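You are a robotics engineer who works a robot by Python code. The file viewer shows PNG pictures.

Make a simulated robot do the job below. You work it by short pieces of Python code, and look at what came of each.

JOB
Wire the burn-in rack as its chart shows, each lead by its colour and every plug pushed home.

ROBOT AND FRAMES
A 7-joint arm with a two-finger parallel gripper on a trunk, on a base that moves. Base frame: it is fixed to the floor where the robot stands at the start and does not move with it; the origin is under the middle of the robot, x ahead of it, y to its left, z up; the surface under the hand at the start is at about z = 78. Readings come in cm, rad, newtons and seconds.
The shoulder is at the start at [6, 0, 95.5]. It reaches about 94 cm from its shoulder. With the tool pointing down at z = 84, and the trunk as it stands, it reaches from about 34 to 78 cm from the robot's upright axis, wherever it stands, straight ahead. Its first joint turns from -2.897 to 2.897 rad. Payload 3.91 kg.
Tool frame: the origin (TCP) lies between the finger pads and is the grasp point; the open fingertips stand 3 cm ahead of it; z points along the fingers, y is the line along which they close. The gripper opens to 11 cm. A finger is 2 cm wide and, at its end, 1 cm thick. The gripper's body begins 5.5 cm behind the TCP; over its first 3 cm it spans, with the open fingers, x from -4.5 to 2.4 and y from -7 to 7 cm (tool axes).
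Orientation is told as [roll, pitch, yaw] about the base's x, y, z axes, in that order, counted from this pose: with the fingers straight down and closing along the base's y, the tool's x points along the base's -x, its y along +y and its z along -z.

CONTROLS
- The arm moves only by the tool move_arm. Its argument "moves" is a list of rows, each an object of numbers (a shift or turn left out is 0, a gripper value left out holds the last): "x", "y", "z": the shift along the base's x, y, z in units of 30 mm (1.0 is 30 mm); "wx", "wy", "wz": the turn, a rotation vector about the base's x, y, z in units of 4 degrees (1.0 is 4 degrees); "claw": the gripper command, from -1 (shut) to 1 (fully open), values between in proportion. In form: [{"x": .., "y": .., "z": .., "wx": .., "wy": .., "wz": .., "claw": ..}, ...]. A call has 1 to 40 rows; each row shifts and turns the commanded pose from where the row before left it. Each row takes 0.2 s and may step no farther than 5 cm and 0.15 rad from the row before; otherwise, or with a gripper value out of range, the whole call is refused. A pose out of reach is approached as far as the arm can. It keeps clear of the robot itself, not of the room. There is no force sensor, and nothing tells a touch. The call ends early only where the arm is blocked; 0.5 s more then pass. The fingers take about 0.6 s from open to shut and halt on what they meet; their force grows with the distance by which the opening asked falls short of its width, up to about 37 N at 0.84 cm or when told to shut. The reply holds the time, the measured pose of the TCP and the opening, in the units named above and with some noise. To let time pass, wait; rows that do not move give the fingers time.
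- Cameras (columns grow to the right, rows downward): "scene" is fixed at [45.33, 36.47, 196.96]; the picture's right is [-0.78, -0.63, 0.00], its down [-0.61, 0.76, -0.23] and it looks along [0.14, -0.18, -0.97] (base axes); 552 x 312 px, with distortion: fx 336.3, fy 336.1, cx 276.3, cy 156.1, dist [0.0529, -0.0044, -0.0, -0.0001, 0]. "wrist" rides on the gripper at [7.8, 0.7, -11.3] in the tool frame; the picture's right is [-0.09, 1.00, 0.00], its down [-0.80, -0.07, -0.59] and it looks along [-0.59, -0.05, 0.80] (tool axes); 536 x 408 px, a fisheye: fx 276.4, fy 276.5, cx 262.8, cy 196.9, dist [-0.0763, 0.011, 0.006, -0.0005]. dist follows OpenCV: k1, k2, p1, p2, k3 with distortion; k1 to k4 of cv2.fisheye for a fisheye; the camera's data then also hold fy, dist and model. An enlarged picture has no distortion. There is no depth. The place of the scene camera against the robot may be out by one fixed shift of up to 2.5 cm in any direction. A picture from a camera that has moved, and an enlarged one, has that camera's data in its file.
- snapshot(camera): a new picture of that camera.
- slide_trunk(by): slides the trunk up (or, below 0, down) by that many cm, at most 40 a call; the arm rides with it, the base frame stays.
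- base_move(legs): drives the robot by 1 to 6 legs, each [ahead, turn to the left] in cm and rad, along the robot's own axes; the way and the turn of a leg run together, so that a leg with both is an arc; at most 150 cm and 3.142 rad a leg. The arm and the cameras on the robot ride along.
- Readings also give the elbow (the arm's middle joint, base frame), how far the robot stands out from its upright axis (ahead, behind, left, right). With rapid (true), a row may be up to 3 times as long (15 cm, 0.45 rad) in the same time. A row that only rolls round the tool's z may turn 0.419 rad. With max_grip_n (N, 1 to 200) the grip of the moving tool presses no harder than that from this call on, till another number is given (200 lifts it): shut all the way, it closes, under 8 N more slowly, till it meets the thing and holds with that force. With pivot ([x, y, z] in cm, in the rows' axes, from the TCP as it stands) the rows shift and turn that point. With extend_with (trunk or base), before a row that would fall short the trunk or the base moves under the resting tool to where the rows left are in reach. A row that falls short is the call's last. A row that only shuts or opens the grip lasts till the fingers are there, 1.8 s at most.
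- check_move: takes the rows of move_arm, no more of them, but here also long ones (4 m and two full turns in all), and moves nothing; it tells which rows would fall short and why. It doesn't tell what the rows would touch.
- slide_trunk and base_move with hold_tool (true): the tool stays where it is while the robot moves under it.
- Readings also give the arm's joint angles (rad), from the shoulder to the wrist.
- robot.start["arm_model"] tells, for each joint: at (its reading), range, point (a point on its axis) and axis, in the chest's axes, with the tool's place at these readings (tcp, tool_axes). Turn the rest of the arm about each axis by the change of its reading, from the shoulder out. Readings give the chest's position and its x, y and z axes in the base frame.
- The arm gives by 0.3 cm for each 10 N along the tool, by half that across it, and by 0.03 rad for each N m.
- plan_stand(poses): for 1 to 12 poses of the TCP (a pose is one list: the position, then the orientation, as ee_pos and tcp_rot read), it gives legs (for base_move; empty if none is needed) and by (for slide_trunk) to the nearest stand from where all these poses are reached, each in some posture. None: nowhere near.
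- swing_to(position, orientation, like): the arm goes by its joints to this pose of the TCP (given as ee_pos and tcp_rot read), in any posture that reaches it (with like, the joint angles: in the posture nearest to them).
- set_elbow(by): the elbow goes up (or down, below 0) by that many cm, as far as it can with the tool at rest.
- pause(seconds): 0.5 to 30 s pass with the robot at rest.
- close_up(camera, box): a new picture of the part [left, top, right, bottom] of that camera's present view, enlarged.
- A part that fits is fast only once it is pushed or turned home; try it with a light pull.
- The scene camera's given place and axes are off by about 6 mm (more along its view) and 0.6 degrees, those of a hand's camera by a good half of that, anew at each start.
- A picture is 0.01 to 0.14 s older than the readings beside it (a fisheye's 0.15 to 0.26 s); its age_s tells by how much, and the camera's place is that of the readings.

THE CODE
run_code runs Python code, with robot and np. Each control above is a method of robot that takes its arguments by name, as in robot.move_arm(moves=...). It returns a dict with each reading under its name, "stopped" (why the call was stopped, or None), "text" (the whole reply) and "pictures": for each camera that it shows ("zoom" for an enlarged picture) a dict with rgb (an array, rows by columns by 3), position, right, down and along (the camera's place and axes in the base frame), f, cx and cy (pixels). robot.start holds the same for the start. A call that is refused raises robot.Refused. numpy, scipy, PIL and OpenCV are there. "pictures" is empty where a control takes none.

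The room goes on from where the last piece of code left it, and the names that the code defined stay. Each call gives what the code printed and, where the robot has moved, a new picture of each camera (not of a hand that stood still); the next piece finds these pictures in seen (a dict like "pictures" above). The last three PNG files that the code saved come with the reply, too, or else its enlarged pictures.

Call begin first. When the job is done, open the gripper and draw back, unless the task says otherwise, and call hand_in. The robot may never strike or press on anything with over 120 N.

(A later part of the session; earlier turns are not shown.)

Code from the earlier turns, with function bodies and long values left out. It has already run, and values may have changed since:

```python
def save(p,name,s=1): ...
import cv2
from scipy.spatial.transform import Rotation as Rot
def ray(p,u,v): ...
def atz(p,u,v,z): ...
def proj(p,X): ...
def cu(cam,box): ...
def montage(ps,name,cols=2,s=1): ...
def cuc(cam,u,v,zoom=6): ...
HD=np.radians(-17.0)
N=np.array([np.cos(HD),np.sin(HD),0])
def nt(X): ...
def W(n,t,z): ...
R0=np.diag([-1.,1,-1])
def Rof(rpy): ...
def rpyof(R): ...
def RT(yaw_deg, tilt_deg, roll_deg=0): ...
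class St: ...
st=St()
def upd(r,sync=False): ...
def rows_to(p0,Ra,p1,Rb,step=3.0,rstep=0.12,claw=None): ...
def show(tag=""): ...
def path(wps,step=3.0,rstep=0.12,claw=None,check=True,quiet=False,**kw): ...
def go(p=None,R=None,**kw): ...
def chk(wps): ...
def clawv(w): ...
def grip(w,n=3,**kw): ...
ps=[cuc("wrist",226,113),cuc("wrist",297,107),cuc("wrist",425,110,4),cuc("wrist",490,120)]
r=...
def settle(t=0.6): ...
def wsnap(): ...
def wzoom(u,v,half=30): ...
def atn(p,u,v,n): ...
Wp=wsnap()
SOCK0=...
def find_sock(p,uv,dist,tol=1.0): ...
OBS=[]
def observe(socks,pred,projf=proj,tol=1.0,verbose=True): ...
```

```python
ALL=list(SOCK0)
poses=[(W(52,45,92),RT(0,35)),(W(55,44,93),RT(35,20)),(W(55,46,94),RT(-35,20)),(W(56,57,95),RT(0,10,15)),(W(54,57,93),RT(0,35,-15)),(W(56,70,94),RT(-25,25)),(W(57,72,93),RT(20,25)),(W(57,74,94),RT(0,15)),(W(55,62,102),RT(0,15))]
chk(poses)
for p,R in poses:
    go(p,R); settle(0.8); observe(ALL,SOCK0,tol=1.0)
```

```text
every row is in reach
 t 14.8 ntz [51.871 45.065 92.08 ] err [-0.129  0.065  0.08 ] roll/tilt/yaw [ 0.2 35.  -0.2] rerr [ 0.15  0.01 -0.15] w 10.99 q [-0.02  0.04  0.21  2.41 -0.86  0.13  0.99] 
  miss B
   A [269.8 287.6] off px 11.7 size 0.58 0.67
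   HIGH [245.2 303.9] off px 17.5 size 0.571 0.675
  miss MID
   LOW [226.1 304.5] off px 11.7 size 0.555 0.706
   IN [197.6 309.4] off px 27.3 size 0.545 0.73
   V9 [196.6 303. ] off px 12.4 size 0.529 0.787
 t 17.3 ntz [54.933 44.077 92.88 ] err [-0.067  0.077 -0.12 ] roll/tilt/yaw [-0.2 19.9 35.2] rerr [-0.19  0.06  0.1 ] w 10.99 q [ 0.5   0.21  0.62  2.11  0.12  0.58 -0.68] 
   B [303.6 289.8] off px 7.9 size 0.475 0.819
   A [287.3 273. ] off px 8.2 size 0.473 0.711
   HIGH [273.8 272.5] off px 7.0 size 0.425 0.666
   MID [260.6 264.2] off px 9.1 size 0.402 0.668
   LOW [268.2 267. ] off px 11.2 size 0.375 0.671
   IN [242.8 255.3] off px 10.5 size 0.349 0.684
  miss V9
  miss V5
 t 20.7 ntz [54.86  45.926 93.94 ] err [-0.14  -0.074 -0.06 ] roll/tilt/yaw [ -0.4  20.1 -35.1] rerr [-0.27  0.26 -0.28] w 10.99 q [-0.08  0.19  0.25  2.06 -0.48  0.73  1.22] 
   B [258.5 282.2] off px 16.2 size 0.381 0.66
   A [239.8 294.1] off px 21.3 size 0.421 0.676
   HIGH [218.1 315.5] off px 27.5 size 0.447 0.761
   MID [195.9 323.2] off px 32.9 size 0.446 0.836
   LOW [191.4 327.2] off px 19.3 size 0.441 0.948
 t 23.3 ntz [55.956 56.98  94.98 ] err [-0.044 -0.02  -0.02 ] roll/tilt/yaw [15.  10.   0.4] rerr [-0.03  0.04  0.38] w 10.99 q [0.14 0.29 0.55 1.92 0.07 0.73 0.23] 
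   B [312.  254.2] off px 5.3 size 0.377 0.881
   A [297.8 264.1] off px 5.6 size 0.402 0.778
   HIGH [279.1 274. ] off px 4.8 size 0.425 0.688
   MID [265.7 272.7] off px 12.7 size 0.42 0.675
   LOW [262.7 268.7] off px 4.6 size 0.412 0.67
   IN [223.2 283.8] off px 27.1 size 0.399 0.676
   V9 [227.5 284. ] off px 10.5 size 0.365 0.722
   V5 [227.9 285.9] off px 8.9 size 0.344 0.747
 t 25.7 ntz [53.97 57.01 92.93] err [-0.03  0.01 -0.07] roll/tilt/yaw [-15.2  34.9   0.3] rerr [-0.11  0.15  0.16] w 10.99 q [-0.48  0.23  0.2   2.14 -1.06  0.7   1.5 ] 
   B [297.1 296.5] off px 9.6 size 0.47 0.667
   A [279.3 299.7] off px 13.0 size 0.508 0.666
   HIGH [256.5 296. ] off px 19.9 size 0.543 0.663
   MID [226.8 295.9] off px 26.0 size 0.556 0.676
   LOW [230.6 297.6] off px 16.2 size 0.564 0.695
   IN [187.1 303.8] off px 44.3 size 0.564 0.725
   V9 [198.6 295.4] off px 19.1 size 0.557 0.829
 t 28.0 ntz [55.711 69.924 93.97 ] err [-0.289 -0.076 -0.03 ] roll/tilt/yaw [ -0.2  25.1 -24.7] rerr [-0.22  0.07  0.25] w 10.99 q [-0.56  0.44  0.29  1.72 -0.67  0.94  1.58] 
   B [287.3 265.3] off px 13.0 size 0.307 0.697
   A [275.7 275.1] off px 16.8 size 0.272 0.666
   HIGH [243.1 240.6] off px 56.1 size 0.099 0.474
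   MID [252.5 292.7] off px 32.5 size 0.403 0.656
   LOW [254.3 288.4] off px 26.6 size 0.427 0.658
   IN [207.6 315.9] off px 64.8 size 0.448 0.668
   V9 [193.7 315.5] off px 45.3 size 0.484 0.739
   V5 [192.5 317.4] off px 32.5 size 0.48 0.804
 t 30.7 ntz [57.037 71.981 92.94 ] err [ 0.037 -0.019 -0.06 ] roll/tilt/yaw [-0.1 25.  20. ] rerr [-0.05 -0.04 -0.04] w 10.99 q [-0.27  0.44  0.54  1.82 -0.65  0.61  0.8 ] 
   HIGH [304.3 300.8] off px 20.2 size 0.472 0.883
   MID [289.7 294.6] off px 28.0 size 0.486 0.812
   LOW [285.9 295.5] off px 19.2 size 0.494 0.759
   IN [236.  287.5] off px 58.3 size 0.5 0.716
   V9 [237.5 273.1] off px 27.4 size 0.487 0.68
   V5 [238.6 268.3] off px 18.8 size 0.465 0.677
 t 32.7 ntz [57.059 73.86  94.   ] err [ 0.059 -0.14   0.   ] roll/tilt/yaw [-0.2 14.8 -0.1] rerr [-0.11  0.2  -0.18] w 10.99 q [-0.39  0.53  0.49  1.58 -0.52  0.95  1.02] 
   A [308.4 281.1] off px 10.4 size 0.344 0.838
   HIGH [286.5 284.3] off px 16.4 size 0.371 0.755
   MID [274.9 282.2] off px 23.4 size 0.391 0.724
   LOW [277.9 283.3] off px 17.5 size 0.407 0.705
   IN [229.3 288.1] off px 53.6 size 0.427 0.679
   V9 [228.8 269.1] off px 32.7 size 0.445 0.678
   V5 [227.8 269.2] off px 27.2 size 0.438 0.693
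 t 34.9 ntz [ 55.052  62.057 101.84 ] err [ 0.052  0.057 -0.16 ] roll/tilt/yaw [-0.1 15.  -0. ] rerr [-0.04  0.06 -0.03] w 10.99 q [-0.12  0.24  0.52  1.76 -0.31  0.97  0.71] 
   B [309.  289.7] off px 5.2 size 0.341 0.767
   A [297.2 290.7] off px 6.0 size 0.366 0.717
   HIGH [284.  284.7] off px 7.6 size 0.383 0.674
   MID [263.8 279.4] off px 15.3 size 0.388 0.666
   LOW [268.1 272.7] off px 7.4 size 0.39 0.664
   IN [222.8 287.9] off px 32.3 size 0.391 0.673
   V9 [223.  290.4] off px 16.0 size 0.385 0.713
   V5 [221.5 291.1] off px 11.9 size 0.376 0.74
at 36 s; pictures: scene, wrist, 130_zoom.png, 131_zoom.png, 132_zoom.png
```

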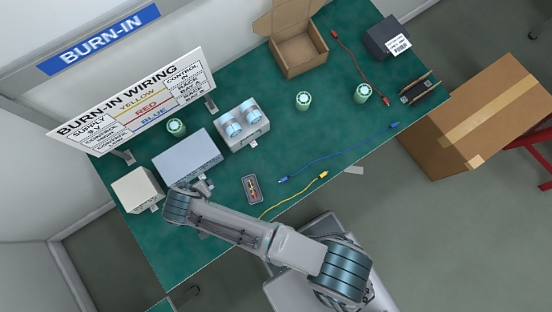

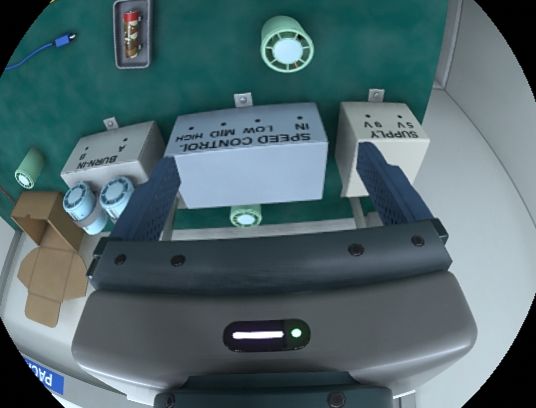

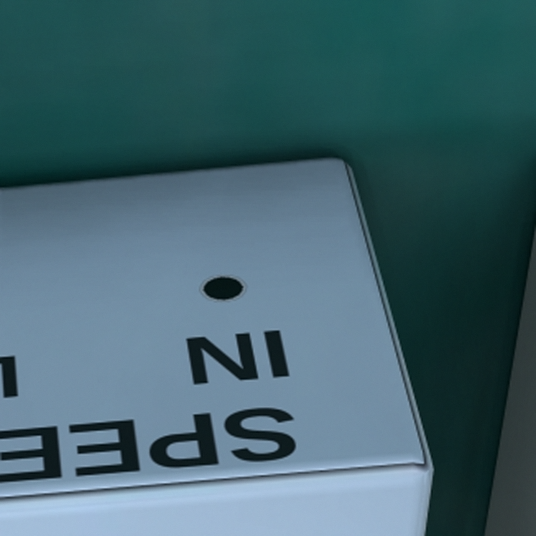

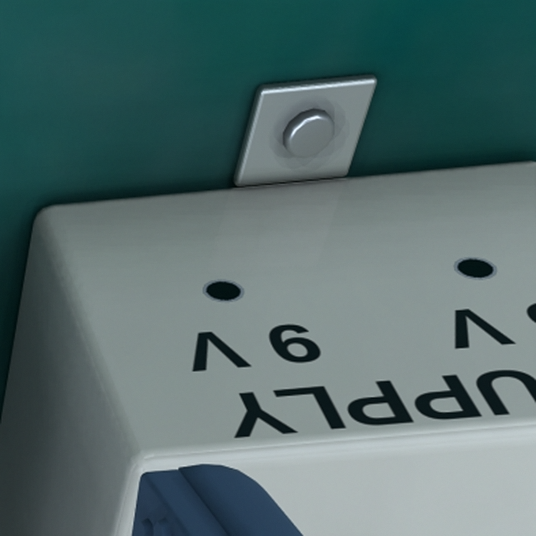

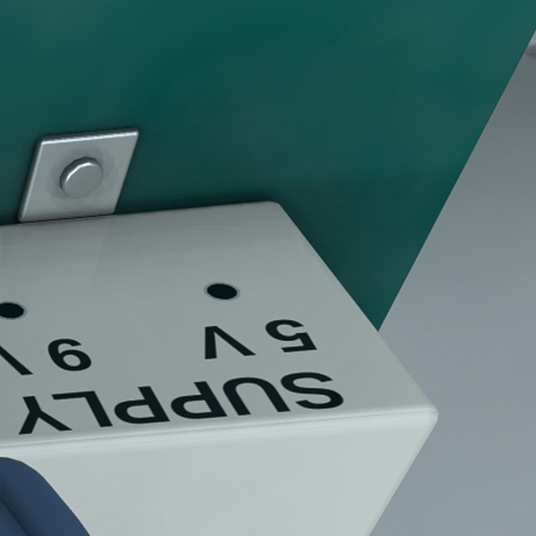

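```python
from scipy.optimize import least_squares
def camR(c):
    M=np.stack([c["right"],c["down"],c["along"]],1); U,_,Vt=np.linalg.svd(M); return U@Vt
def resid(x,obs,keys,usef):
    dR=Rot.from_rotvec(x[3:6]).as_matrix(); out=[]
    for o in obs:
        X=x[7+3*keys.index(o["k"]):][:3]; Rc=camR(o["cam"])
        c=(Rc@dR).T@(X-(o["cam"]["position"]+Rc@x[:3]))
        s=1+x[6]*usef
        out+=list((s*c[:2]/c[2]-(o["uv"]-[o["cx"],o["cy"]])/o["f"])*c[2]*10)  # mm
    return np.array(out+[x[6]*1e-3])
for usef in (1,0):
    x0=np.r_[np.zeros(7),np.concatenate([SOCK0[k] for k in ALL])]
    obs=list(OBS)
    for it in range(2):
        s=least_squares(resid,x0,args=(obs,ALL,usef),loss="soft_l1",f_scale=0.3)
        e=np.linalg.norm(resid(s.x,obs,ALL,usef)[:-1].reshape(-1,2),axis=1)
        obs=[o for o,ee in zip(obs,e) if ee<2.5]
    print("usef",usef,"n",len(obs),"rms mm",np.sqrt((e**2).mean()),"dp",s.x[:3],"dr",np.degrees(s.x[3:6]),"f",s.x[6])
    print(e.round(2))
    for i,k in enumerate(ALL): print(k,nt(s.x[7+3*i:10+3*i]))
```

```text
usef 1 n 64 rms mm 0.7594328749109339 dp [-0.247 -0.062 -0.148] dr [-0.339  0.04  -0.067] f -0.008648781650406941
[0.66 0.52 0.61 0.47 0.69 0.28 0.21 0.37 0.81 1.56 1.35 1.45 0.76 0.73 0.23 0.13 0.24 0.15 0.29 0.72 0.97 0.31 0.23 0.3  0.23 0.41 0.2  0.13 0.1
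 0.14 0.43 0.79 0.86 1.06 0.82 0.6  2.31 1.68 0.66 0.41 0.4  0.31 0.23 1.   0.9  0.83 1.02 0.93 0.76 0.37 0.19 0.23 0.2  0.08 0.19 0.38 0.5  0.66
 0.95 0.93 1.12 0.99 0.91 0.87]
B [64.875 33.271 82.318]
A [64.862 41.299 82.298]
HIGH [64.875 51.81  82.248]
MID [64.852 56.231 82.252]
LOW [64.86  60.629 82.229]
IN [64.858 66.07  82.215]
V9 [64.839 75.404 82.201]
V5 [64.791 80.388 82.234]
usef 0 n 64 rms mm 0.7534330704233337 dp [-0.214  0.004 -0.363] dr [-0.252  0.004 -0.082] f -1.0108220798891672e-17
[0.87 0.54 0.59 0.39 0.58 0.25 0.21 0.47 0.7  1.43 1.25 1.29 0.63 0.72 0.38 0.29 0.28 0.3  0.3  0.57 0.53 0.2  0.21 0.34 0.24 0.37 0.28 0.1  0.16
 0.3  0.48 0.8  0.87 1.09 1.07 1.05 1.79 1.34 0.67 0.48 0.5  0.32 0.15 1.66 1.28 0.99 0.96 0.76 0.63 0.38 0.21 0.27 0.22 0.12 0.21 0.33 0.87 0.93
 1.08 0.97 1.08 0.98 0.76 0.67]
B [64.926 33.253 82.31 ]
A [64.896 41.306 82.31 ]
HIGH [64.904 51.82  82.26 ]
MID [64.88  56.243 82.266]
LOW [64.886 60.642 82.243]
IN [64.9   66.074 82.214]
V9 [64.887 75.415 82.192]
V5 [64.864 80.421 82.194]
at 36 s; pictures: none, as the robot has not moved
```

```python
def pose_ids(obs):
    ids=[];last=None;k=-1
    for o in obs:
        if last is None or np.linalg.norm(o["tp"]-last)>1e-6: k+=1; last=o["tp"]
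        ids.append(k)
    return ids
def resid2(x,obs,ids,keys,usef,sp=0.05,sr=np.radians(0.12)):
    npz=max(ids)+1; base=7+3*len(keys); out=[]
    for o,i in zip(obs,ids):
        e=x[base+6*i:base+6*i+6]
        dR=Rot.from_rotvec(x[3:6]+e[3:]).as_matrix()
        X=x[7+3*keys.index(o["k"]):][:3]; Rc=camR(o["cam"])
        c=(Rc@dR).T@(X-(o["cam"]["position"]+Rc@(x[:3]+e[:3])))
        s=1+x[6]*usef
        out+=list((s*c[:2]/c[2]-(o["uv"]-[o["cx"],o["cy"]])/o["f"])*c[2]/0.006)
    E=x[base:].reshape(-1,6)
    return np.r_[out,(E[:,:3]/sp).ravel(),(E[:,3:]/sr).ravel(),x[6]*1e-3]
obs=[o for o in OBS if not(o["k"]=="HIGH" and abs(o["uv"][1]-240.6)<0.2)]
ids=pose_ids(obs)
for usef in (1,0):
    x0=np.r_[s.x[:31],np.zeros(6*(max(ids)+1))]
    s2=least_squares(resid2,x0,args=(obs,ids,ALL,usef),loss="soft_l1",f_scale=2)
    rr=resid2(s2.x,obs,ids,ALL,usef)
    e=np.linalg.norm(rr[:2*len(obs)].reshape(-1,2),axis=1)*0.06
    print("usef",usef,"rms mm",np.sqrt((e**2).mean()),np.median(e),"dp",s2.x[:3],"dr",np.degrees(s2.x[3:6]),"f",s2.x[6])
    E=s2.x[31:].reshape(-1,6); print(np.c_[E[:,:3]*10,np.degrees(E[:,3:])].round(2))
    for i,k in enumerate(ALL): print(k,nt(s2.x[7+3*i:10+3*i]))
    J=s2.jac; C=np.linalg.pinv(J.T@J); print("sd",np.sqrt(np.diag(C))[:10])
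```

```text
usef 1 rms mm 0.030290513415350225 0.022633437893889507 dp [-0.336  0.004 -0.227] dr [-0.103  0.291 -0.044] f -0.00015087352341317157
[[-0.41  0.01 -0.04  0.01 -0.09  0.04]
 [ 0.15  0.07 -0.95  0.01 -0.02 -0.02]
 [ 0.43  0.29  0.62 -0.06 -0.05  0.02]
 [ 0.44 -0.1  -0.06  0.02  0.08  0.03]
 [-0.16  0.21 -0.25 -0.04 -0.03 -0.08]
 [-0.44 -0.16  0.39  0.04  0.02  0.09]
 [ 0.35 -0.29  0.32  0.    0.07 -0.1 ]
 [ 0.4  -0.23  0.19  0.04  0.07  0.05]
 [-0.12  0.06 -0.2  -0.01 -0.02  0.01]
 [-0.74  0.15 -0.15 -0.02 -0.04 -0.05]]
B [65.084 33.266 82.111]
A [65.039 41.317 82.123]
HIGH [64.98  51.868 82.132]
MID [64.952 56.286 82.138]
LOW [64.923 60.699 82.147]
IN [64.894 66.112 82.15 ]
V9 [64.848 75.425 82.147]
V5 [64.823 80.432 82.142]
sd [0.068 0.108 0.134 0.002 0.002 0.002 0.002 0.102 0.074 0.142]
usef 0 rms mm 0.03028576152011954 0.02270326984819807 dp [-0.336  0.004 -0.233] dr [-0.105  0.291 -0.045] f -1.3175418081024678e-16
[[-0.41  0.01 -0.04  0.01 -0.09  0.04]
 [ 0.15  0.07 -0.95  0.01 -0.02 -0.02]
 [ 0.43  0.29  0.62 -0.06 -0.04  0.02]
 [ 0.45 -0.1  -0.05  0.02  0.08  0.03]
 [-0.16  0.21 -0.25 -0.03 -0.02 -0.08]
 [-0.44 -0.16  0.39  0.04  0.02  0.09]
 [ 0.35 -0.29  0.32  0.    0.07 -0.1 ]
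 [ 0.4  -0.23  0.19  0.04  0.07  0.05]
 [-0.12  0.06 -0.21 -0.   -0.02  0.01]
 [-0.74  0.15 -0.16 -0.02 -0.04 -0.05]]
B [65.082 33.266 82.112]
A [65.037 41.317 82.124]
HIGH [64.978 51.868 82.133]
MID [64.95  56.286 82.139]
LOW [64.922 60.699 82.148]
IN [64.892 66.112 82.151]
V9 [64.846 75.425 82.147]
V5 [64.822 80.432 82.143]
code12:29: RuntimeWarning: invalid value encountered in sqrt
  J=s2.jac; C=np.linalg.pinv(J.T@J); print("sd",np.sqrt(np.diag(C))[:10])
sd [0.067 0.107 0.084 0.002 0.002 0.002   nan 0.098 0.072 0.139]
at 36 s; pictures: none, as the robot has not moved
```

```python
CAL=s2.x[:6].copy(); SOCK={k:s2.x[7+3*i:10+3*i].copy() for i,k in enumerate(ALL)}
def fix(p):
    if p.get("fixed"): return p
    p=dict(p); Rc=camR(p); p["position"]=np.array(p["position"])+Rc@CAL[:3]; M=Rc@Rot.from_rotvec(CAL[3:]).as_matrix()
    p["right"],p["down"],p["along"]=M.T; p["fixed"]=True; return p
def snap(): return fix(wsnap())
def zoomat(X,half=32,P=None):
    P=P or snap(); uv=proj(P,X)[0]; return fix(wzoom(uv[0],uv[1],half))
go(W(46,56,97),RT(0,0),claw=clawv(3.0)); settle(1)
P=snap()
z1=fix(wzoom(263,175,60))
z2=zoomat(W(40.3,56.5,78.6),34)
montage([z1,z2],"a.png")
print(nt(atz(z2,268,268,78.6)))
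```

```text
t 36.9 ntz [46.057 55.804 97.04 ] err [ 0.057 -0.196  0.04 ] roll/tilt/yaw [ 0.   0.1 -0.1] rerr [-0.02 -0.05 -0.13] w 2.96 q [ 0.01  0.12  0.52  2.03 -0.07  1.01  0.48] 
[39.775 56.569 78.6  ]
at 38 s; pictures: scene, wrist, a.png
```

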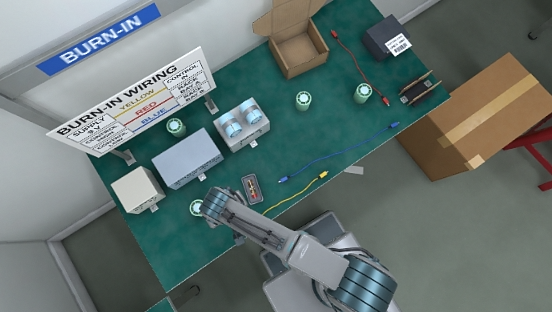

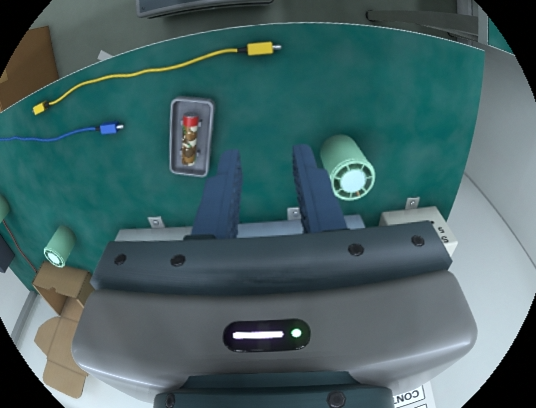

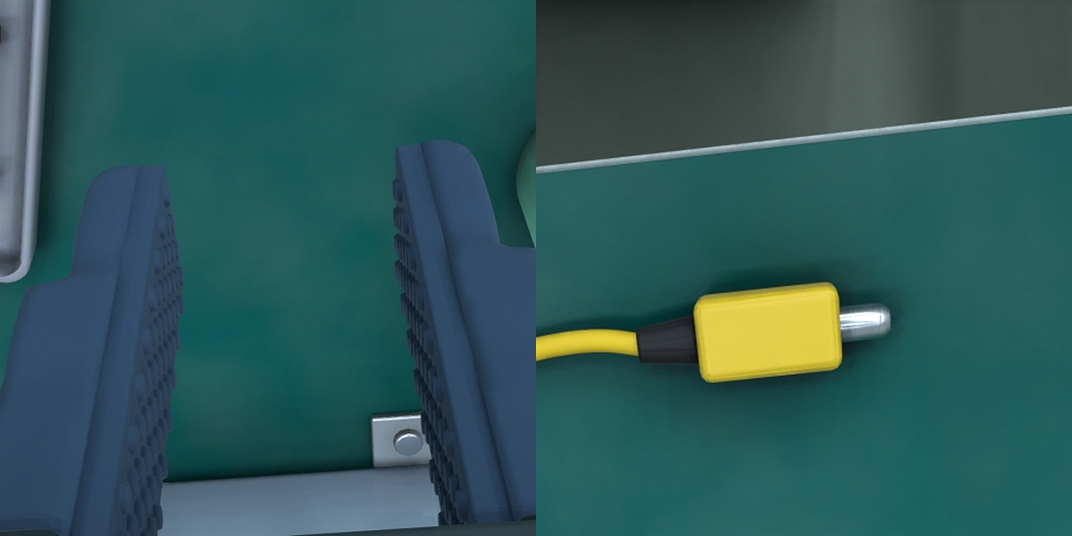

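```python
PA=W(39.8,56.4,78.7)
views=[z2]
poses=[(W(43,57,90),RT(45,10)),(W(39.8,57,86),RT(90,20)),(W(41,50,87),RT(90,35)),(W(42,57,88),RT(135,15))]
chk(poses)
for p,R in poses:
    go(p,R); settle(0.8); views.append(zoomat(PA,36))
montage(views[1:],"a.png")
```

```text
every row is in reach
 t 39.6 ntz [42.987 56.884 90.04 ] err [-0.013 -0.116  0.04 ] roll/tilt/yaw [ 0.   9.9 45.1] rerr [-0.04  0.08  0.07] w 2.96 q [ 0.07  0.1   0.59  2.3   0.    0.59 -0.34] 
 t 42.3 ntz [39.773 56.999 85.91 ] err [-0.027 -0.001 -0.09 ] roll/tilt/yaw [-0.2 19.9 90.1] rerr [-0.16 -0.12  0.05] w 2.96 q [ 0.43  0.21  0.86  2.43  0.37  0.48 -1.53] 
 t 44.1 ntz [41.001 49.971 87.22 ] err [ 0.001 -0.029  0.22 ] roll/tilt/yaw [-0.1 35.  90.1] rerr [-0.02 -0.09 -0.01] w 2.96 q [ 0.9   0.29  0.98  2.44  0.66  0.64 -2.12] 
 t 46.9 ntz [41.889 56.883 88.09 ] err [-0.111 -0.117  0.09 ] roll/tilt/yaw [ -0.1  15.  135.1] rerr [ 0.01 -0.12  0.06] w 2.96 q [ 0.37  0.33  0.89  2.2  -0.01  0.82 -1.9 ]
at 48 s; pictures: scene, wrist, a.png
```

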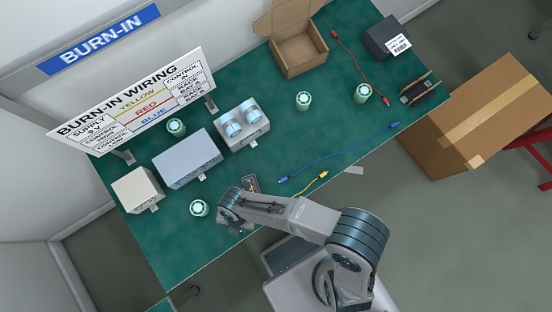

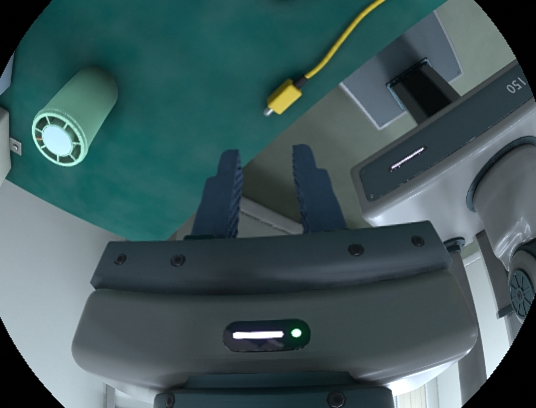

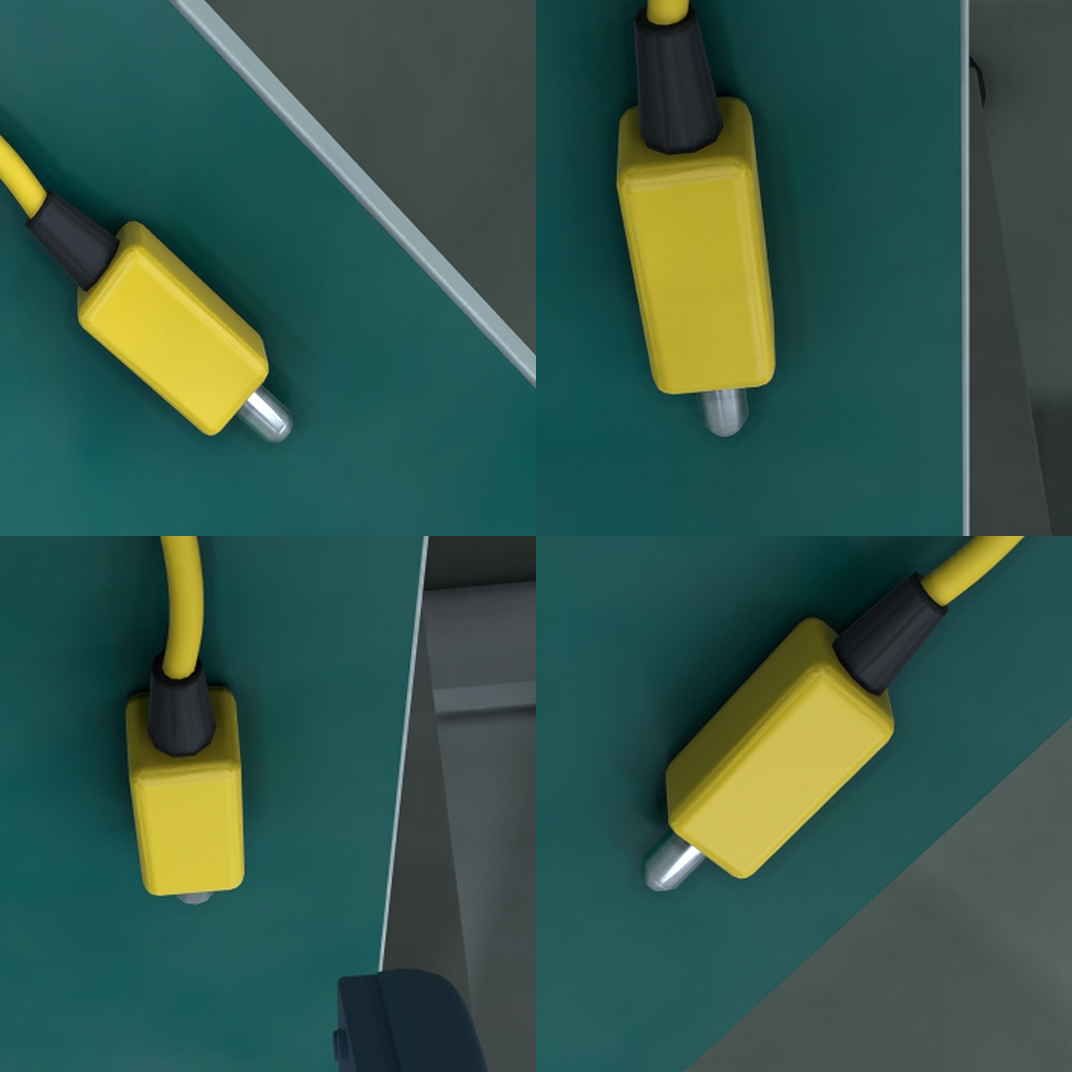

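```python
def score(rgb,col):
    a=rgb.astype(float); R_,G_,B_=a[...,0],a[...,1],a[...,2]
    if col=="y": return np.minimum(R_,G_)-B_-35
    if col=="r": return R_-np.maximum(G_,B_)-30
    if col=="b": return B_-np.maximum(G_,R_)-62
def bodymask(p,col,uv):
    m=(cv2.GaussianBlur(score(p["rgb"],col),(0,0),0.7)>0).astype(np.uint8)
    m=cv2.morphologyEx(m,cv2.MORPH_OPEN,np.ones((3,3),np.uint8))
    n,l,stt,c=cv2.connectedComponentsWithStats(m)
    best=None
    for i in range(1,n):
        if stt[i,4]<400: continue
        ys,xs=np.nonzero(l==i); d=np.hypot(xs-uv[0],ys-uv[1]).min()+0.3*np.hypot(c[i,0]-uv[0],c[i,1]-uv[1])
        if best is None or d<best[0]: best=(d,i)
    return (l==best[1]).astype(np.uint8)
ANG=np.arange(0,360,10)*np.pi/180; DIRS=np.stack([np.cos(ANG),np.sin(ANG)],1)
def support_obs(m):
    cs,_=cv2.findContours(m,cv2.RETR_EXTERNAL,cv2.CHAIN_APPROX_NONE); c=max(cs,key=len)[:,0].astype(float)
    return (c@DIRS.T).max(0)+0.3
SG=np.array([[a,b,c] for a in(-1,1) for b in(-1,1) for c in(-1,1)],float)
def support_model(p,C,Rp,dim):
    L,Wd,H,r=dim
    X=C+(SG*(np.array([L,Wd,H])/2-r))@Rp.T
    c=(X-p["position"])@np.stack([p["right"],p["down"],p["along"]],1)
    # support s: plane (d, -s) tangent to spheres
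    s=(c[:,:2]/c[:,2:])@DIRS.T
    s=s+r/c[:,2:]*np.sqrt(1+s**2)
    return s.max(0)*p["f"]+DIRS@np.array([p["cx"],p["cy"]])
def Rplug(yaw,pitch=0,roll=0): return Rot.from_euler("ZYX",[HD+yaw,pitch,roll]).as_matrix()
sup=[support_obs(bodymask(v,"y",proj(v,PA)[0])) for v in views]
def rs(x):
    out=[]
    for i,(v,so) in enumerate(zip(views,sup)):
        e=x[10+3*i:13+3*i]
        out+=list(support_model(v,x[:3]+e,Rplug(*x[3:6]),x[6:10])-so)
    return np.r_[out,x[10:]/0.05*1.0]
f=least_squares(rs,np.r_[PA,np.pi/2,0,0,2.6,1.4,1.2,0.15,np.zeros(15)],loss="soft_l1")
print(nt(f.x[:3]),np.degrees(f.x[3:6]),f.x[6:10]); print(f.x[10:].reshape(-1,3)); print(np.abs(rs(f.x)[:180]).reshape(5,-1).mean(1))
DIM=f.x[6:10].copy(); PIN=[0.275,1.0]
def overlay(p,C,Rp,extra=[],s=1):
    im=cv2.resize(p["rgb"],None,fx=s,fy=s,interpolation=cv2.INTER_CUBIC) if s!=1 else p["rgb"].copy()
    def pl(X,col,closed=True):
        uv=(proj(p,X)+0.5)*s-0.5; cv2.polylines(im,[np.round(uv*16).astype(np.int32)],closed,col,1,cv2.LINE_AA,4)
    if C is not None:
        L,Wd,H,r=DIM
        for sz in(1,): pl(C+np.array([[a*L/2,b*Wd/2,sz*H/2] for a,b in[(1,1),(1,-1),(-1,-1),(-1,1)]])@Rp.T,(255,0,255))
        th=np.linspace(0,2*np.pi,40)
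        for x,rr in[(L/2+PIN[1]-0.15,PIN[0]),(L/2+PIN[1],PIN[0]-0.12)]: pl(C+np.c_[np.full(40,x),rr*np.cos(th),rr*np.sin(th)]@Rp.T,(255,60,0))
    for X,col in extra: pl(X,col)
    return im
montage([overlay(v,f.x[:3]+f.x[10+3*i:13+3*i],Rplug(*f.x[3:6])) for i,v in enumerate(views)],"a.png",3)
```

```text
[40.723 55.817 78.724] [90.301 -0.007 -0.103] [2.584 1.288 1.253 0.176]
[[-0.026  0.03  -0.011]
 [ 0.079 -0.024  0.056]
 [ 0.119 -0.009  0.009]
 [-0.069  0.001 -0.085]
 [-0.028  0.003  0.007]]
[0.293 0.436 0.261 0.376 0.748]
at 48 s; pictures: a.png
```

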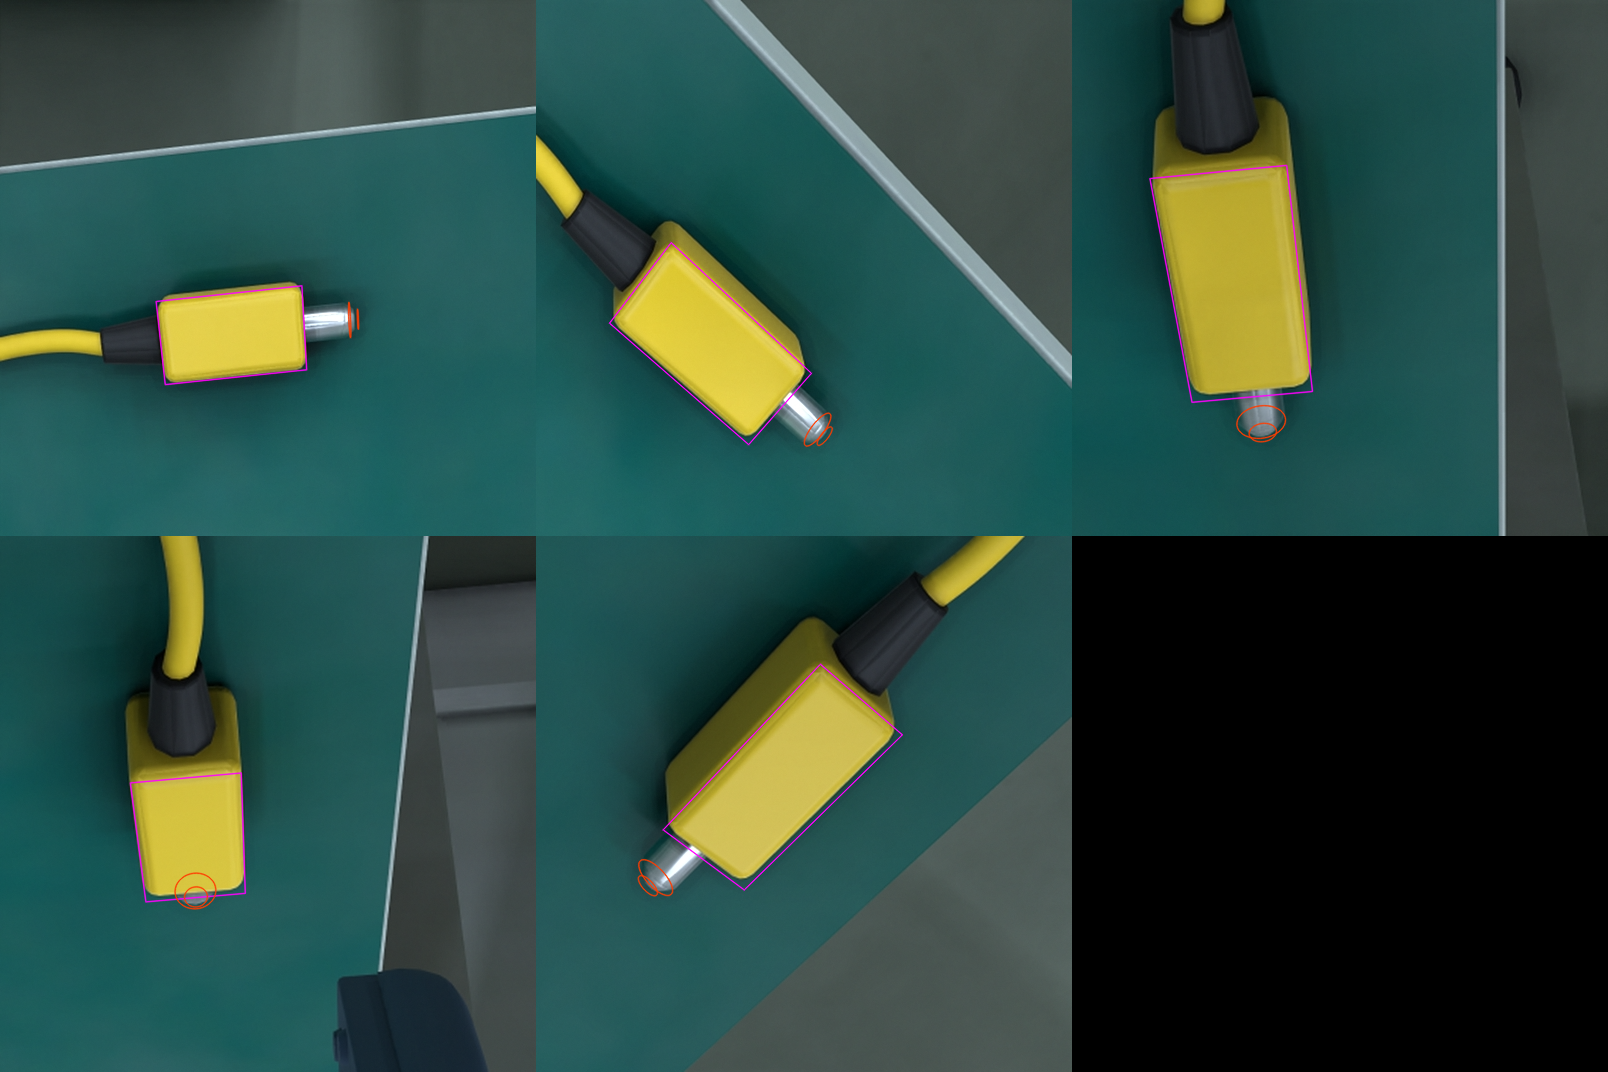

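```python
PIN=[0.26,0.92]
go(W(42,57,95),RT(90,20),claw=1); settle(1)
def toolpts(p,X): return p["tp"]+np.array(X,float)@p["tR"].T
zs=[]
P=snap()
for sg in(-1,1):
    w=st.w/2*sg
    z=zoomat(toolpts(P,[0,w,1.5]),45,P)
    zs.append(overlay(z,None,None,[(toolpts(z,[[1,w,0],[1,w,3],[-1,w,3],[-1,w,0]]),(255,255,0)),(toolpts(z,[[1,w,2],[-1,w,2]]),(255,0,0))]))
w=2.96/2
zs.append(overlay(z1,None,None,[(toolpts(z1,[[1,s_*w,0],[1,s_*w,3],[-1,s_*w,3],[-1,s_*w,0]]),(255,255,0)) for s_ in(-1,1)]))
S=robot.snapshot(camera="scene")["pictures"]["scene"]; uv=proj(S,st.p)[0]
zs.append(cuc("scene",*uv))
montage(zs,"a.png")
print("cam in tool",P["tR"].T@(P["position"]-P["tp"]))
```

```text
t 49.5 ntz [42.113 56.972 94.9  ] err [ 0.113 -0.028 -0.1  ] roll/tilt/yaw [-0.  19.9 89.9] rerr [-0.11  0.03 -0.12] w 10.96 q [ 0.51  0.01  0.87  2.25  0.44  0.83 -1.56] 
cam in tool [  8.048   0.363 -11.591]
at 50 s; pictures: scene, wrist, a.png
```

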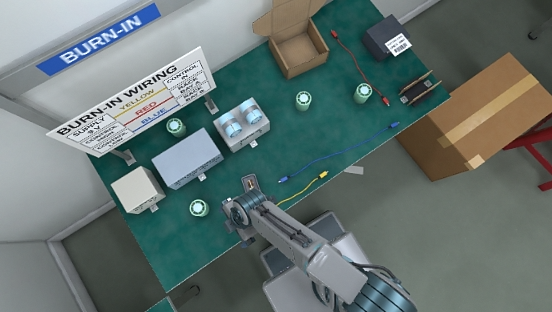

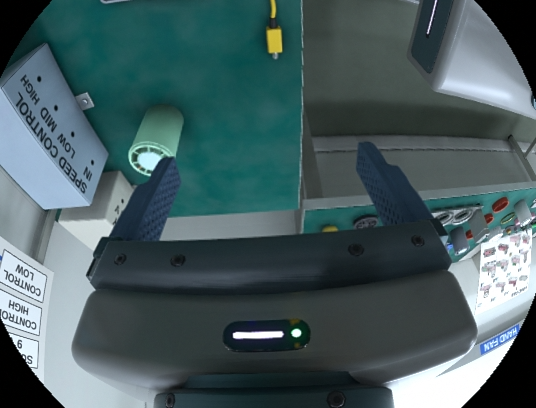

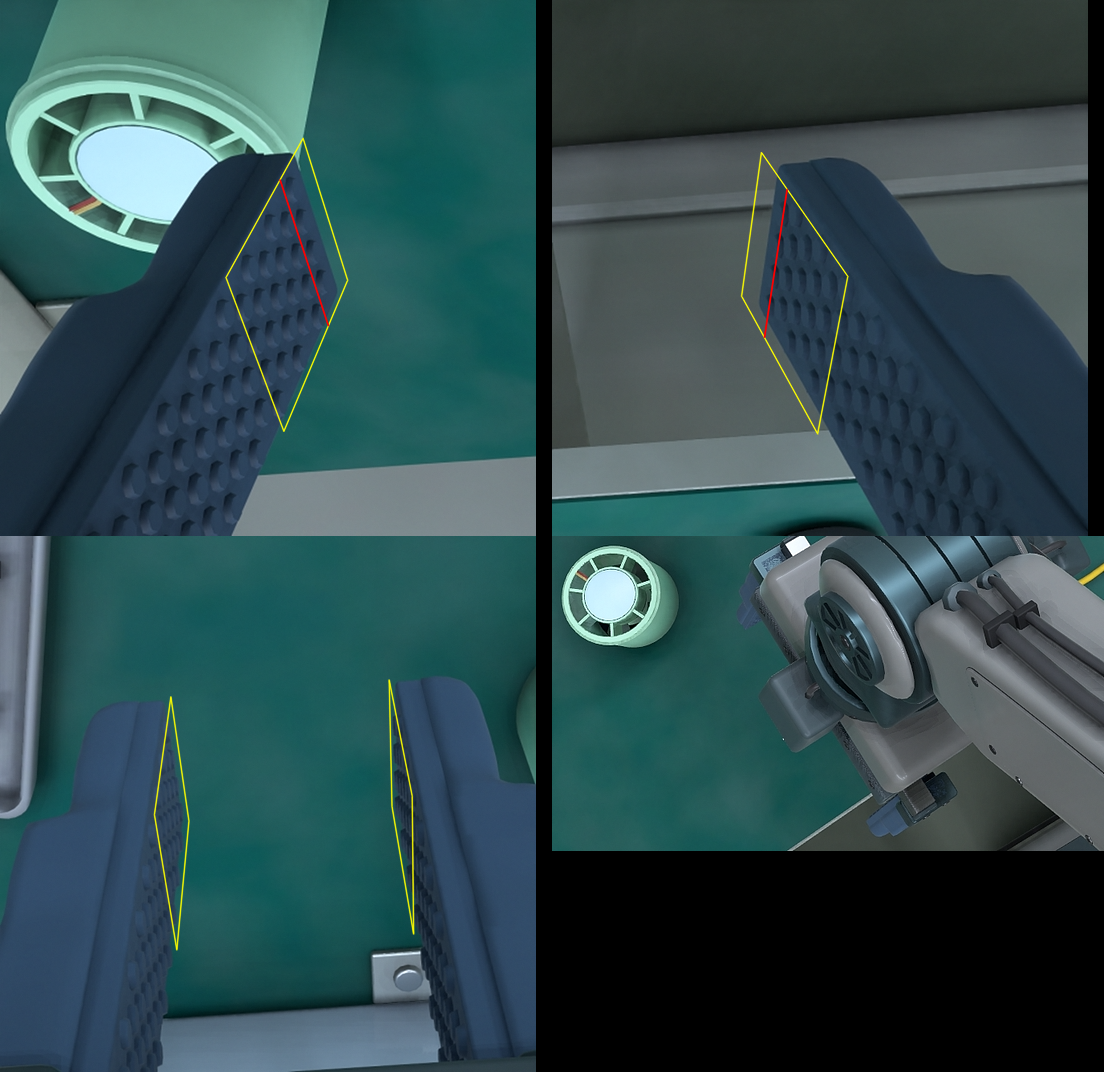

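```python
def tri(rays):
    A=np.zeros((3,3));b=np.zeros(3)
    for o,d in rays: M=np.eye(3)-np.outer(d,d); A+=M;b+=M@o
    X=np.linalg.solve(A,b); return X,[np.linalg.norm(np.cross(X-o,d)) for o,d in rays]
P1=snap()
X,e=tri([ray(P1,150,163),ray(fix(robot.start["pictures"]["scene"]) if 0 else robot.start["pictures"]["scene"],198.5,208)]); print("fan1 top",nt(X),e)
X,e=tri([ray(fix(Wp),498,69),ray(P1,150,163)]); print("fan1 top",nt(X),e)
TZ=78.08; TILT=20
def grasp_pose(C,yaw,tilt=TILT,clear=0.1,front=0.35):
    th=np.radians(tilt); a=HD+np.radians(yaw); u=np.array([np.cos(a),np.sin(a),0])
    fw=3*np.sin(th)+np.cos(th)+front-DIM[0]/2
    p=np.array(C,float)-u*fw; p[2]=C[2]-0.64+clear+3*np.cos(th)+np.sin(th)
    return p,RT(yaw,tilt)
def fit_plug(p,col,C0,R0_,sig_p=(1,1,1),sig_r=(0.3,0.1,0.1),uv=None):
    so=support_obs(bodymask(p,col,proj(p,C0)[0] if uv is None else uv))
    def rs(x):
        return np.r_[(support_model(p,C0+x[:3],R0_@Rot.from_rotvec(x[3:]).as_matrix(),DIM)-so)/1.0,x[:3]/np.array(sig_p),x[5]/sig_r[0],x[4]/sig_r[1],x[3]/sig_r[2]]
    f=least_squares(rs,np.zeros(6)); f=least_squares(rs,f.x,loss="soft_l1")
    return C0+f.x[:3],R0_@Rot.from_rotvec(f.x[3:]).as_matrix(),np.abs(rs(f.x)[:36]).mean()
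def ypr(Rp):
    e=Rot.from_matrix(Rp).as_euler("ZYX"); e[0]-=HD; return (np.degrees(e)+180)%360-180
C=f.x[:3].copy(); Rp=Rplug(*f.x[3:6])
gp,gR=grasp_pose(C,90.3)
go(gp+[0,0,2.5],gR,claw=clawv(2.8)); settle(0.8)
z=zoomat(C,40)
C1,Rp1,e=fit_plug(z,"y",C,Rp); print(nt(C1),ypr(Rp1),e)
C1,Rp1,e=fit_plug(z,"y",C,Rp,sig_p=(1,1,0.02),sig_r=(0.3,0.01,0.01)); print(nt(C1),ypr(Rp1),e)
save({"rgb":overlay(z,C1,Rp1,s=2)},"a.png")
```

```text
fan1 top [54.042 64.468 85.439] [np.float64(0.13443429120692224), np.float64(0.13443429120691838)]
fan1 top [55.297 66.136 83.843] [np.float64(0.0021239571080351838), np.float64(0.002123957108053526)]
 t 51.7 ntz [40.735 54.742 83.58 ] err [ 0.007 -0.051 -0.265] roll/tilt/yaw [ 0.1 20.  90.2] rerr [ 0.03  0.1  -0.09] w 2.83 q [ 0.43  0.29  0.8   2.43  0.31  0.43 -1.58] 
[40.667 55.9   78.798] [90.312 -0.341 -0.101] 0.23549020520487143
[40.668 55.95  78.744] [90.326 -1.031 -0.111] 0.27839100307109005
at 52 s; pictures: scene, wrist, a.png
```

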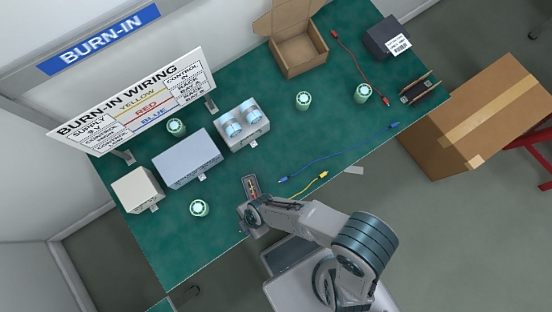

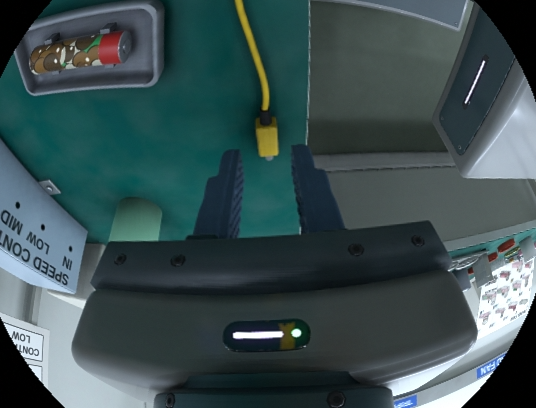

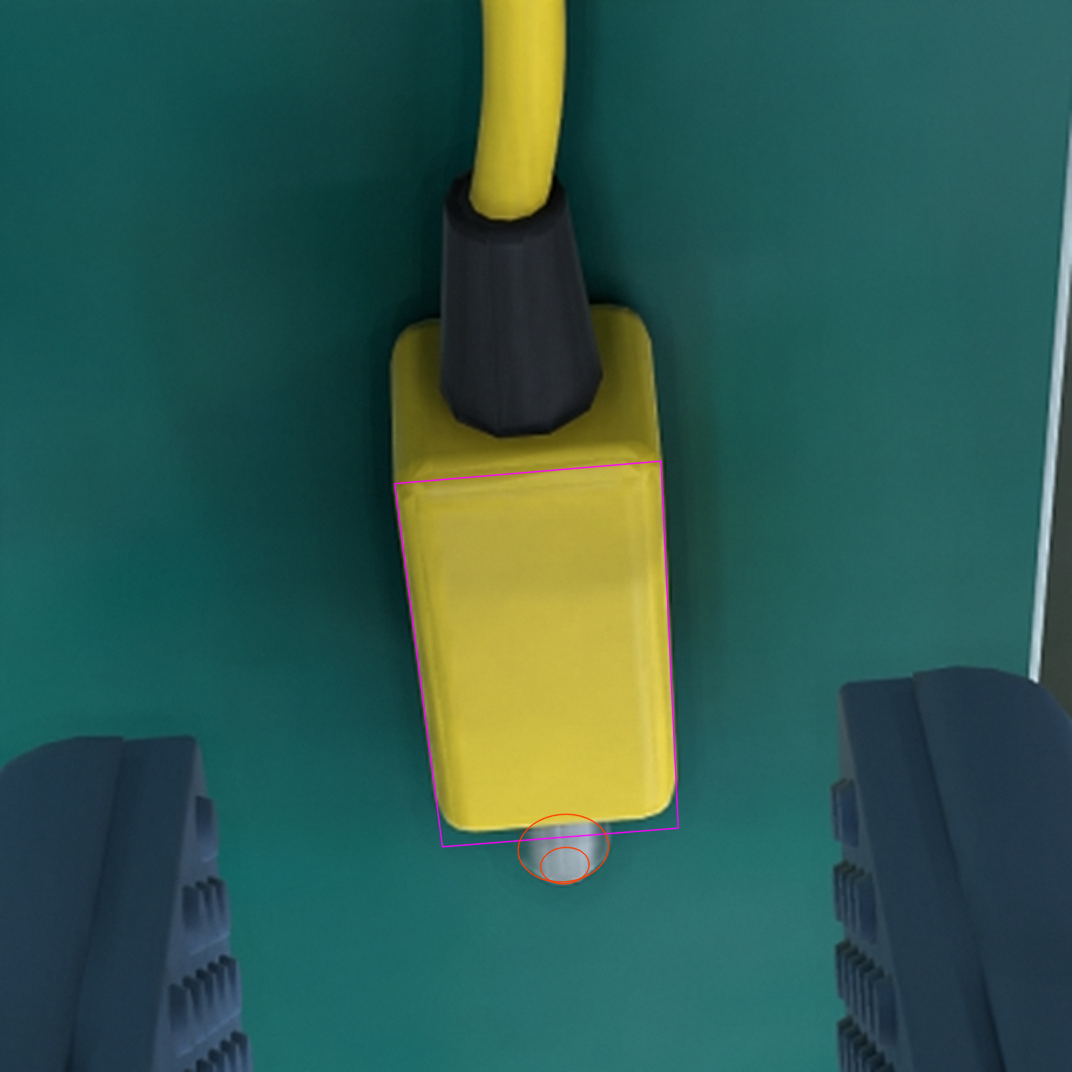

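```python
def rerr(R): return Rot.from_matrix(R@st.R.T).as_rotvec()
def fine(p,R,it=4,tol=0.025,rtol=0.15,gain=0.8,v=True):
    for i in range(it):
        d=p-st.p; rv=rerr(R)
        if v: print("  fine",nt(d),np.degrees(rv).round(2))
        if np.linalg.norm(d)<tol and np.degrees(np.linalg.norm(rv))<rtol: return
        go(st.cp+gain*d,Rot.from_rotvec(gain*rv).as_matrix()@st.cR,quiet=True); settle(0.5)
    if v: print("  fine end",nt(p-st.p),np.degrees(rerr(R)).round(2))
show()
C1,Rp1,e=fit_plug(z,"y",C,Rp)
C1[2]=78.75
gp,gR=grasp_pose(C1,90.3)
go(gp+[0,0,0.6],gR,step=0.7); settle(0.5); show()
fine(gp+[0,0,0.6],gR)
z=zoomat(C1,40)
C2,Rp2,e=fit_plug(z,"y",C1,Rp); print(nt(C2),ypr(Rp2),e, "in tool",st.R.T@(C2-st.p))
save({"rgb":overlay(z,C2,Rp2,s=1)},"a.png")
```

```text
t 52.5 ntz [40.77  54.731 83.62 ] err [ 0.041 -0.062 -0.225] roll/tilt/yaw [ 0.1 20.  90.1] rerr [ 0.01  0.05 -0.17] w 2.83 q [ 0.43  0.29  0.8   2.43  0.31  0.43 -1.57] 
 t 53.5 ntz [40.745 54.881 81.92 ] err [ 0.072  0.004 -0.051] roll/tilt/yaw [ 0.1 20.  90.1] rerr [ 0.01  0.05 -0.17] w 2.83 q [ 0.39  0.35  0.77  2.44  0.28  0.36 -1.56] 
 t 54.0 ntz [40.745 54.881 81.9  ] err [ 0.072  0.004 -0.071] roll/tilt/yaw [ 0.1 20.  90.1] rerr [ 0.01  0.05 -0.17] w 2.83 q [ 0.39  0.35  0.76  2.44  0.28  0.36 -1.56] 
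  fine [-0.072 -0.004  0.071] [-0.01 -0.05  0.17]
  fine [-0.069  0.123 -0.029] [-0.12 -0.02 -0.23]
  fine [ 0.038 -0.022 -0.139] [-0.12 -0.02 -0.23]
  fine [-0.008  0.026  0.011] [ 0.04 -0.07  0.17]
  fine end [-0.008  0.026  0.011] [ 0.04 -0.07  0.17]
[40.671 55.948 78.722] [90.282 -1.018 -0.096] 0.3008470235521913 in tool [0.072 0.004 3.418]
at 58 s; pictures: scene, wrist, a.png
```

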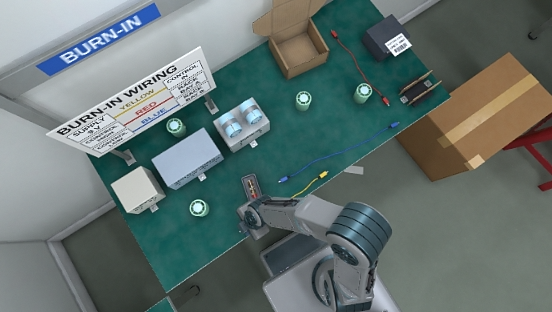

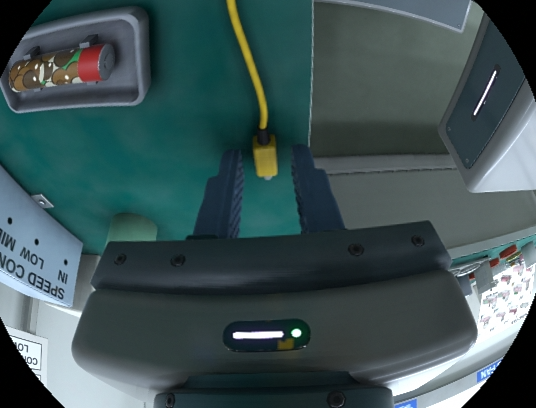

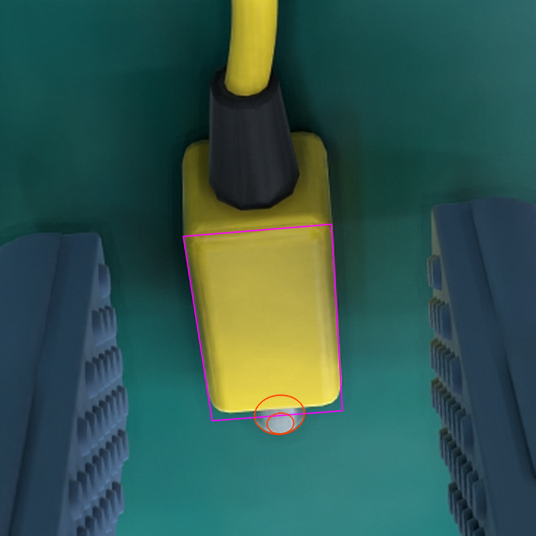

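```python
go(st.cp+[0,0,-0.58],None,step=0.3); settle(0.5); show(); print("target",nt(gp))
z=zoomat(C1,40)
C2,Rp2,e=fit_plug(z,"y",C1,Rp); print(nt(C2),ypr(Rp2),e, "in tool",st.R.T@(C2-st.p))
grip(1.8,2); grip(0,4); settle(0.5); show()
za=zoomat(C1,40)
C3,Rp3,e=fit_plug(za,"y",C1,Rp); print(nt(C3),ypr(Rp3),e, "in tool",st.R.T@(C3-st.p))
ct=st.R.T@(C3-st.p); Rt=st.R.T@Rp3
go(st.cp+[0,0,3.5],None,step=1.0); settle(0.6)
zb=zoomat(st.p+st.R@ct,40)
C4,Rp4,e=fit_plug(zb,"y",st.p+st.R@ct,st.R@Rt); print(nt(C4),ypr(Rp4),e, "in tool",st.R.T@(C4-st.p))
montage([overlay(za,C3,Rp3),overlay(zb,C4,Rp4)],"a.png")
```

```text
t 58.4 ntz [40.601 54.805 81.19 ] err [ 0.017 -0.169 -0.133] roll/tilt/yaw [-0.  20.1 90.1] rerr [ 0.22  0.11 -0.1 ] w 2.83 q [ 0.38  0.36  0.76  2.45  0.27  0.34 -1.55] 
 t 58.9 ntz [40.601 54.805 81.19 ] err [ 0.017 -0.169 -0.133] roll/tilt/yaw [ 0.  19.9 90.1] rerr [ 0.06  0.16 -0.15] w 2.83 q [ 0.38  0.36  0.76  2.45  0.27  0.34 -1.55] 
target [40.673 54.877 81.371]
[40.767 56.047 78.596] [90.318 -1.594 -0.437] 0.3050360340053403 in tool [-0.286 -0.168  2.862]
grip t 59.6 ntz [40.604 54.827 81.19 ] err [ 0.021 -0.147 -0.133] roll/tilt/yaw [-0.3 19.8 90.2] rerr [-0.15 -0.11 -0.1 ] w 1.82 q [ 0.37  0.36  0.75  2.45  0.27  0.33 -1.55] 
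grip t 61.2 ntz [40.614 54.83  81.17 ] err [ 0.03  -0.144 -0.153] roll/tilt/yaw [-0.3 19.8 90.2] rerr [-0.15 -0.11 -0.1 ] w 1.18 q [ 0.37  0.36  0.75  2.45  0.27  0.33 -1.55] 
 t 61.7 ntz [40.614 54.83  81.18 ] err [ 0.03  -0.144 -0.143] roll/tilt/yaw [-0.3 19.8 90.2] rerr [-0.15 -0.11 -0.1 ] w 1.18 q [ 0.37  0.36  0.75  2.45  0.27  0.33 -1.55] 
[40.562 55.955 78.725] [90.261 -1.332 -0.139] 0.33014273030508656 in tool [-0.228  0.063  2.691]
 t 63.0 ntz [40.685 54.904 84.9  ] err [ 0.102 -0.07   0.077] roll/tilt/yaw [-0.3 19.8 90.2] rerr [-0.15 -0.11 -0.1 ] w 1.18 q [ 0.46  0.25  0.83  2.43  0.34  0.46 -1.58] 
[40.679 55.983 82.312] [90.314 -2.253  0.12 ] 0.3641530834305806 in tool [-0.122 -0.019  2.794]
at 64 s; pictures: scene, wrist, a.png
```

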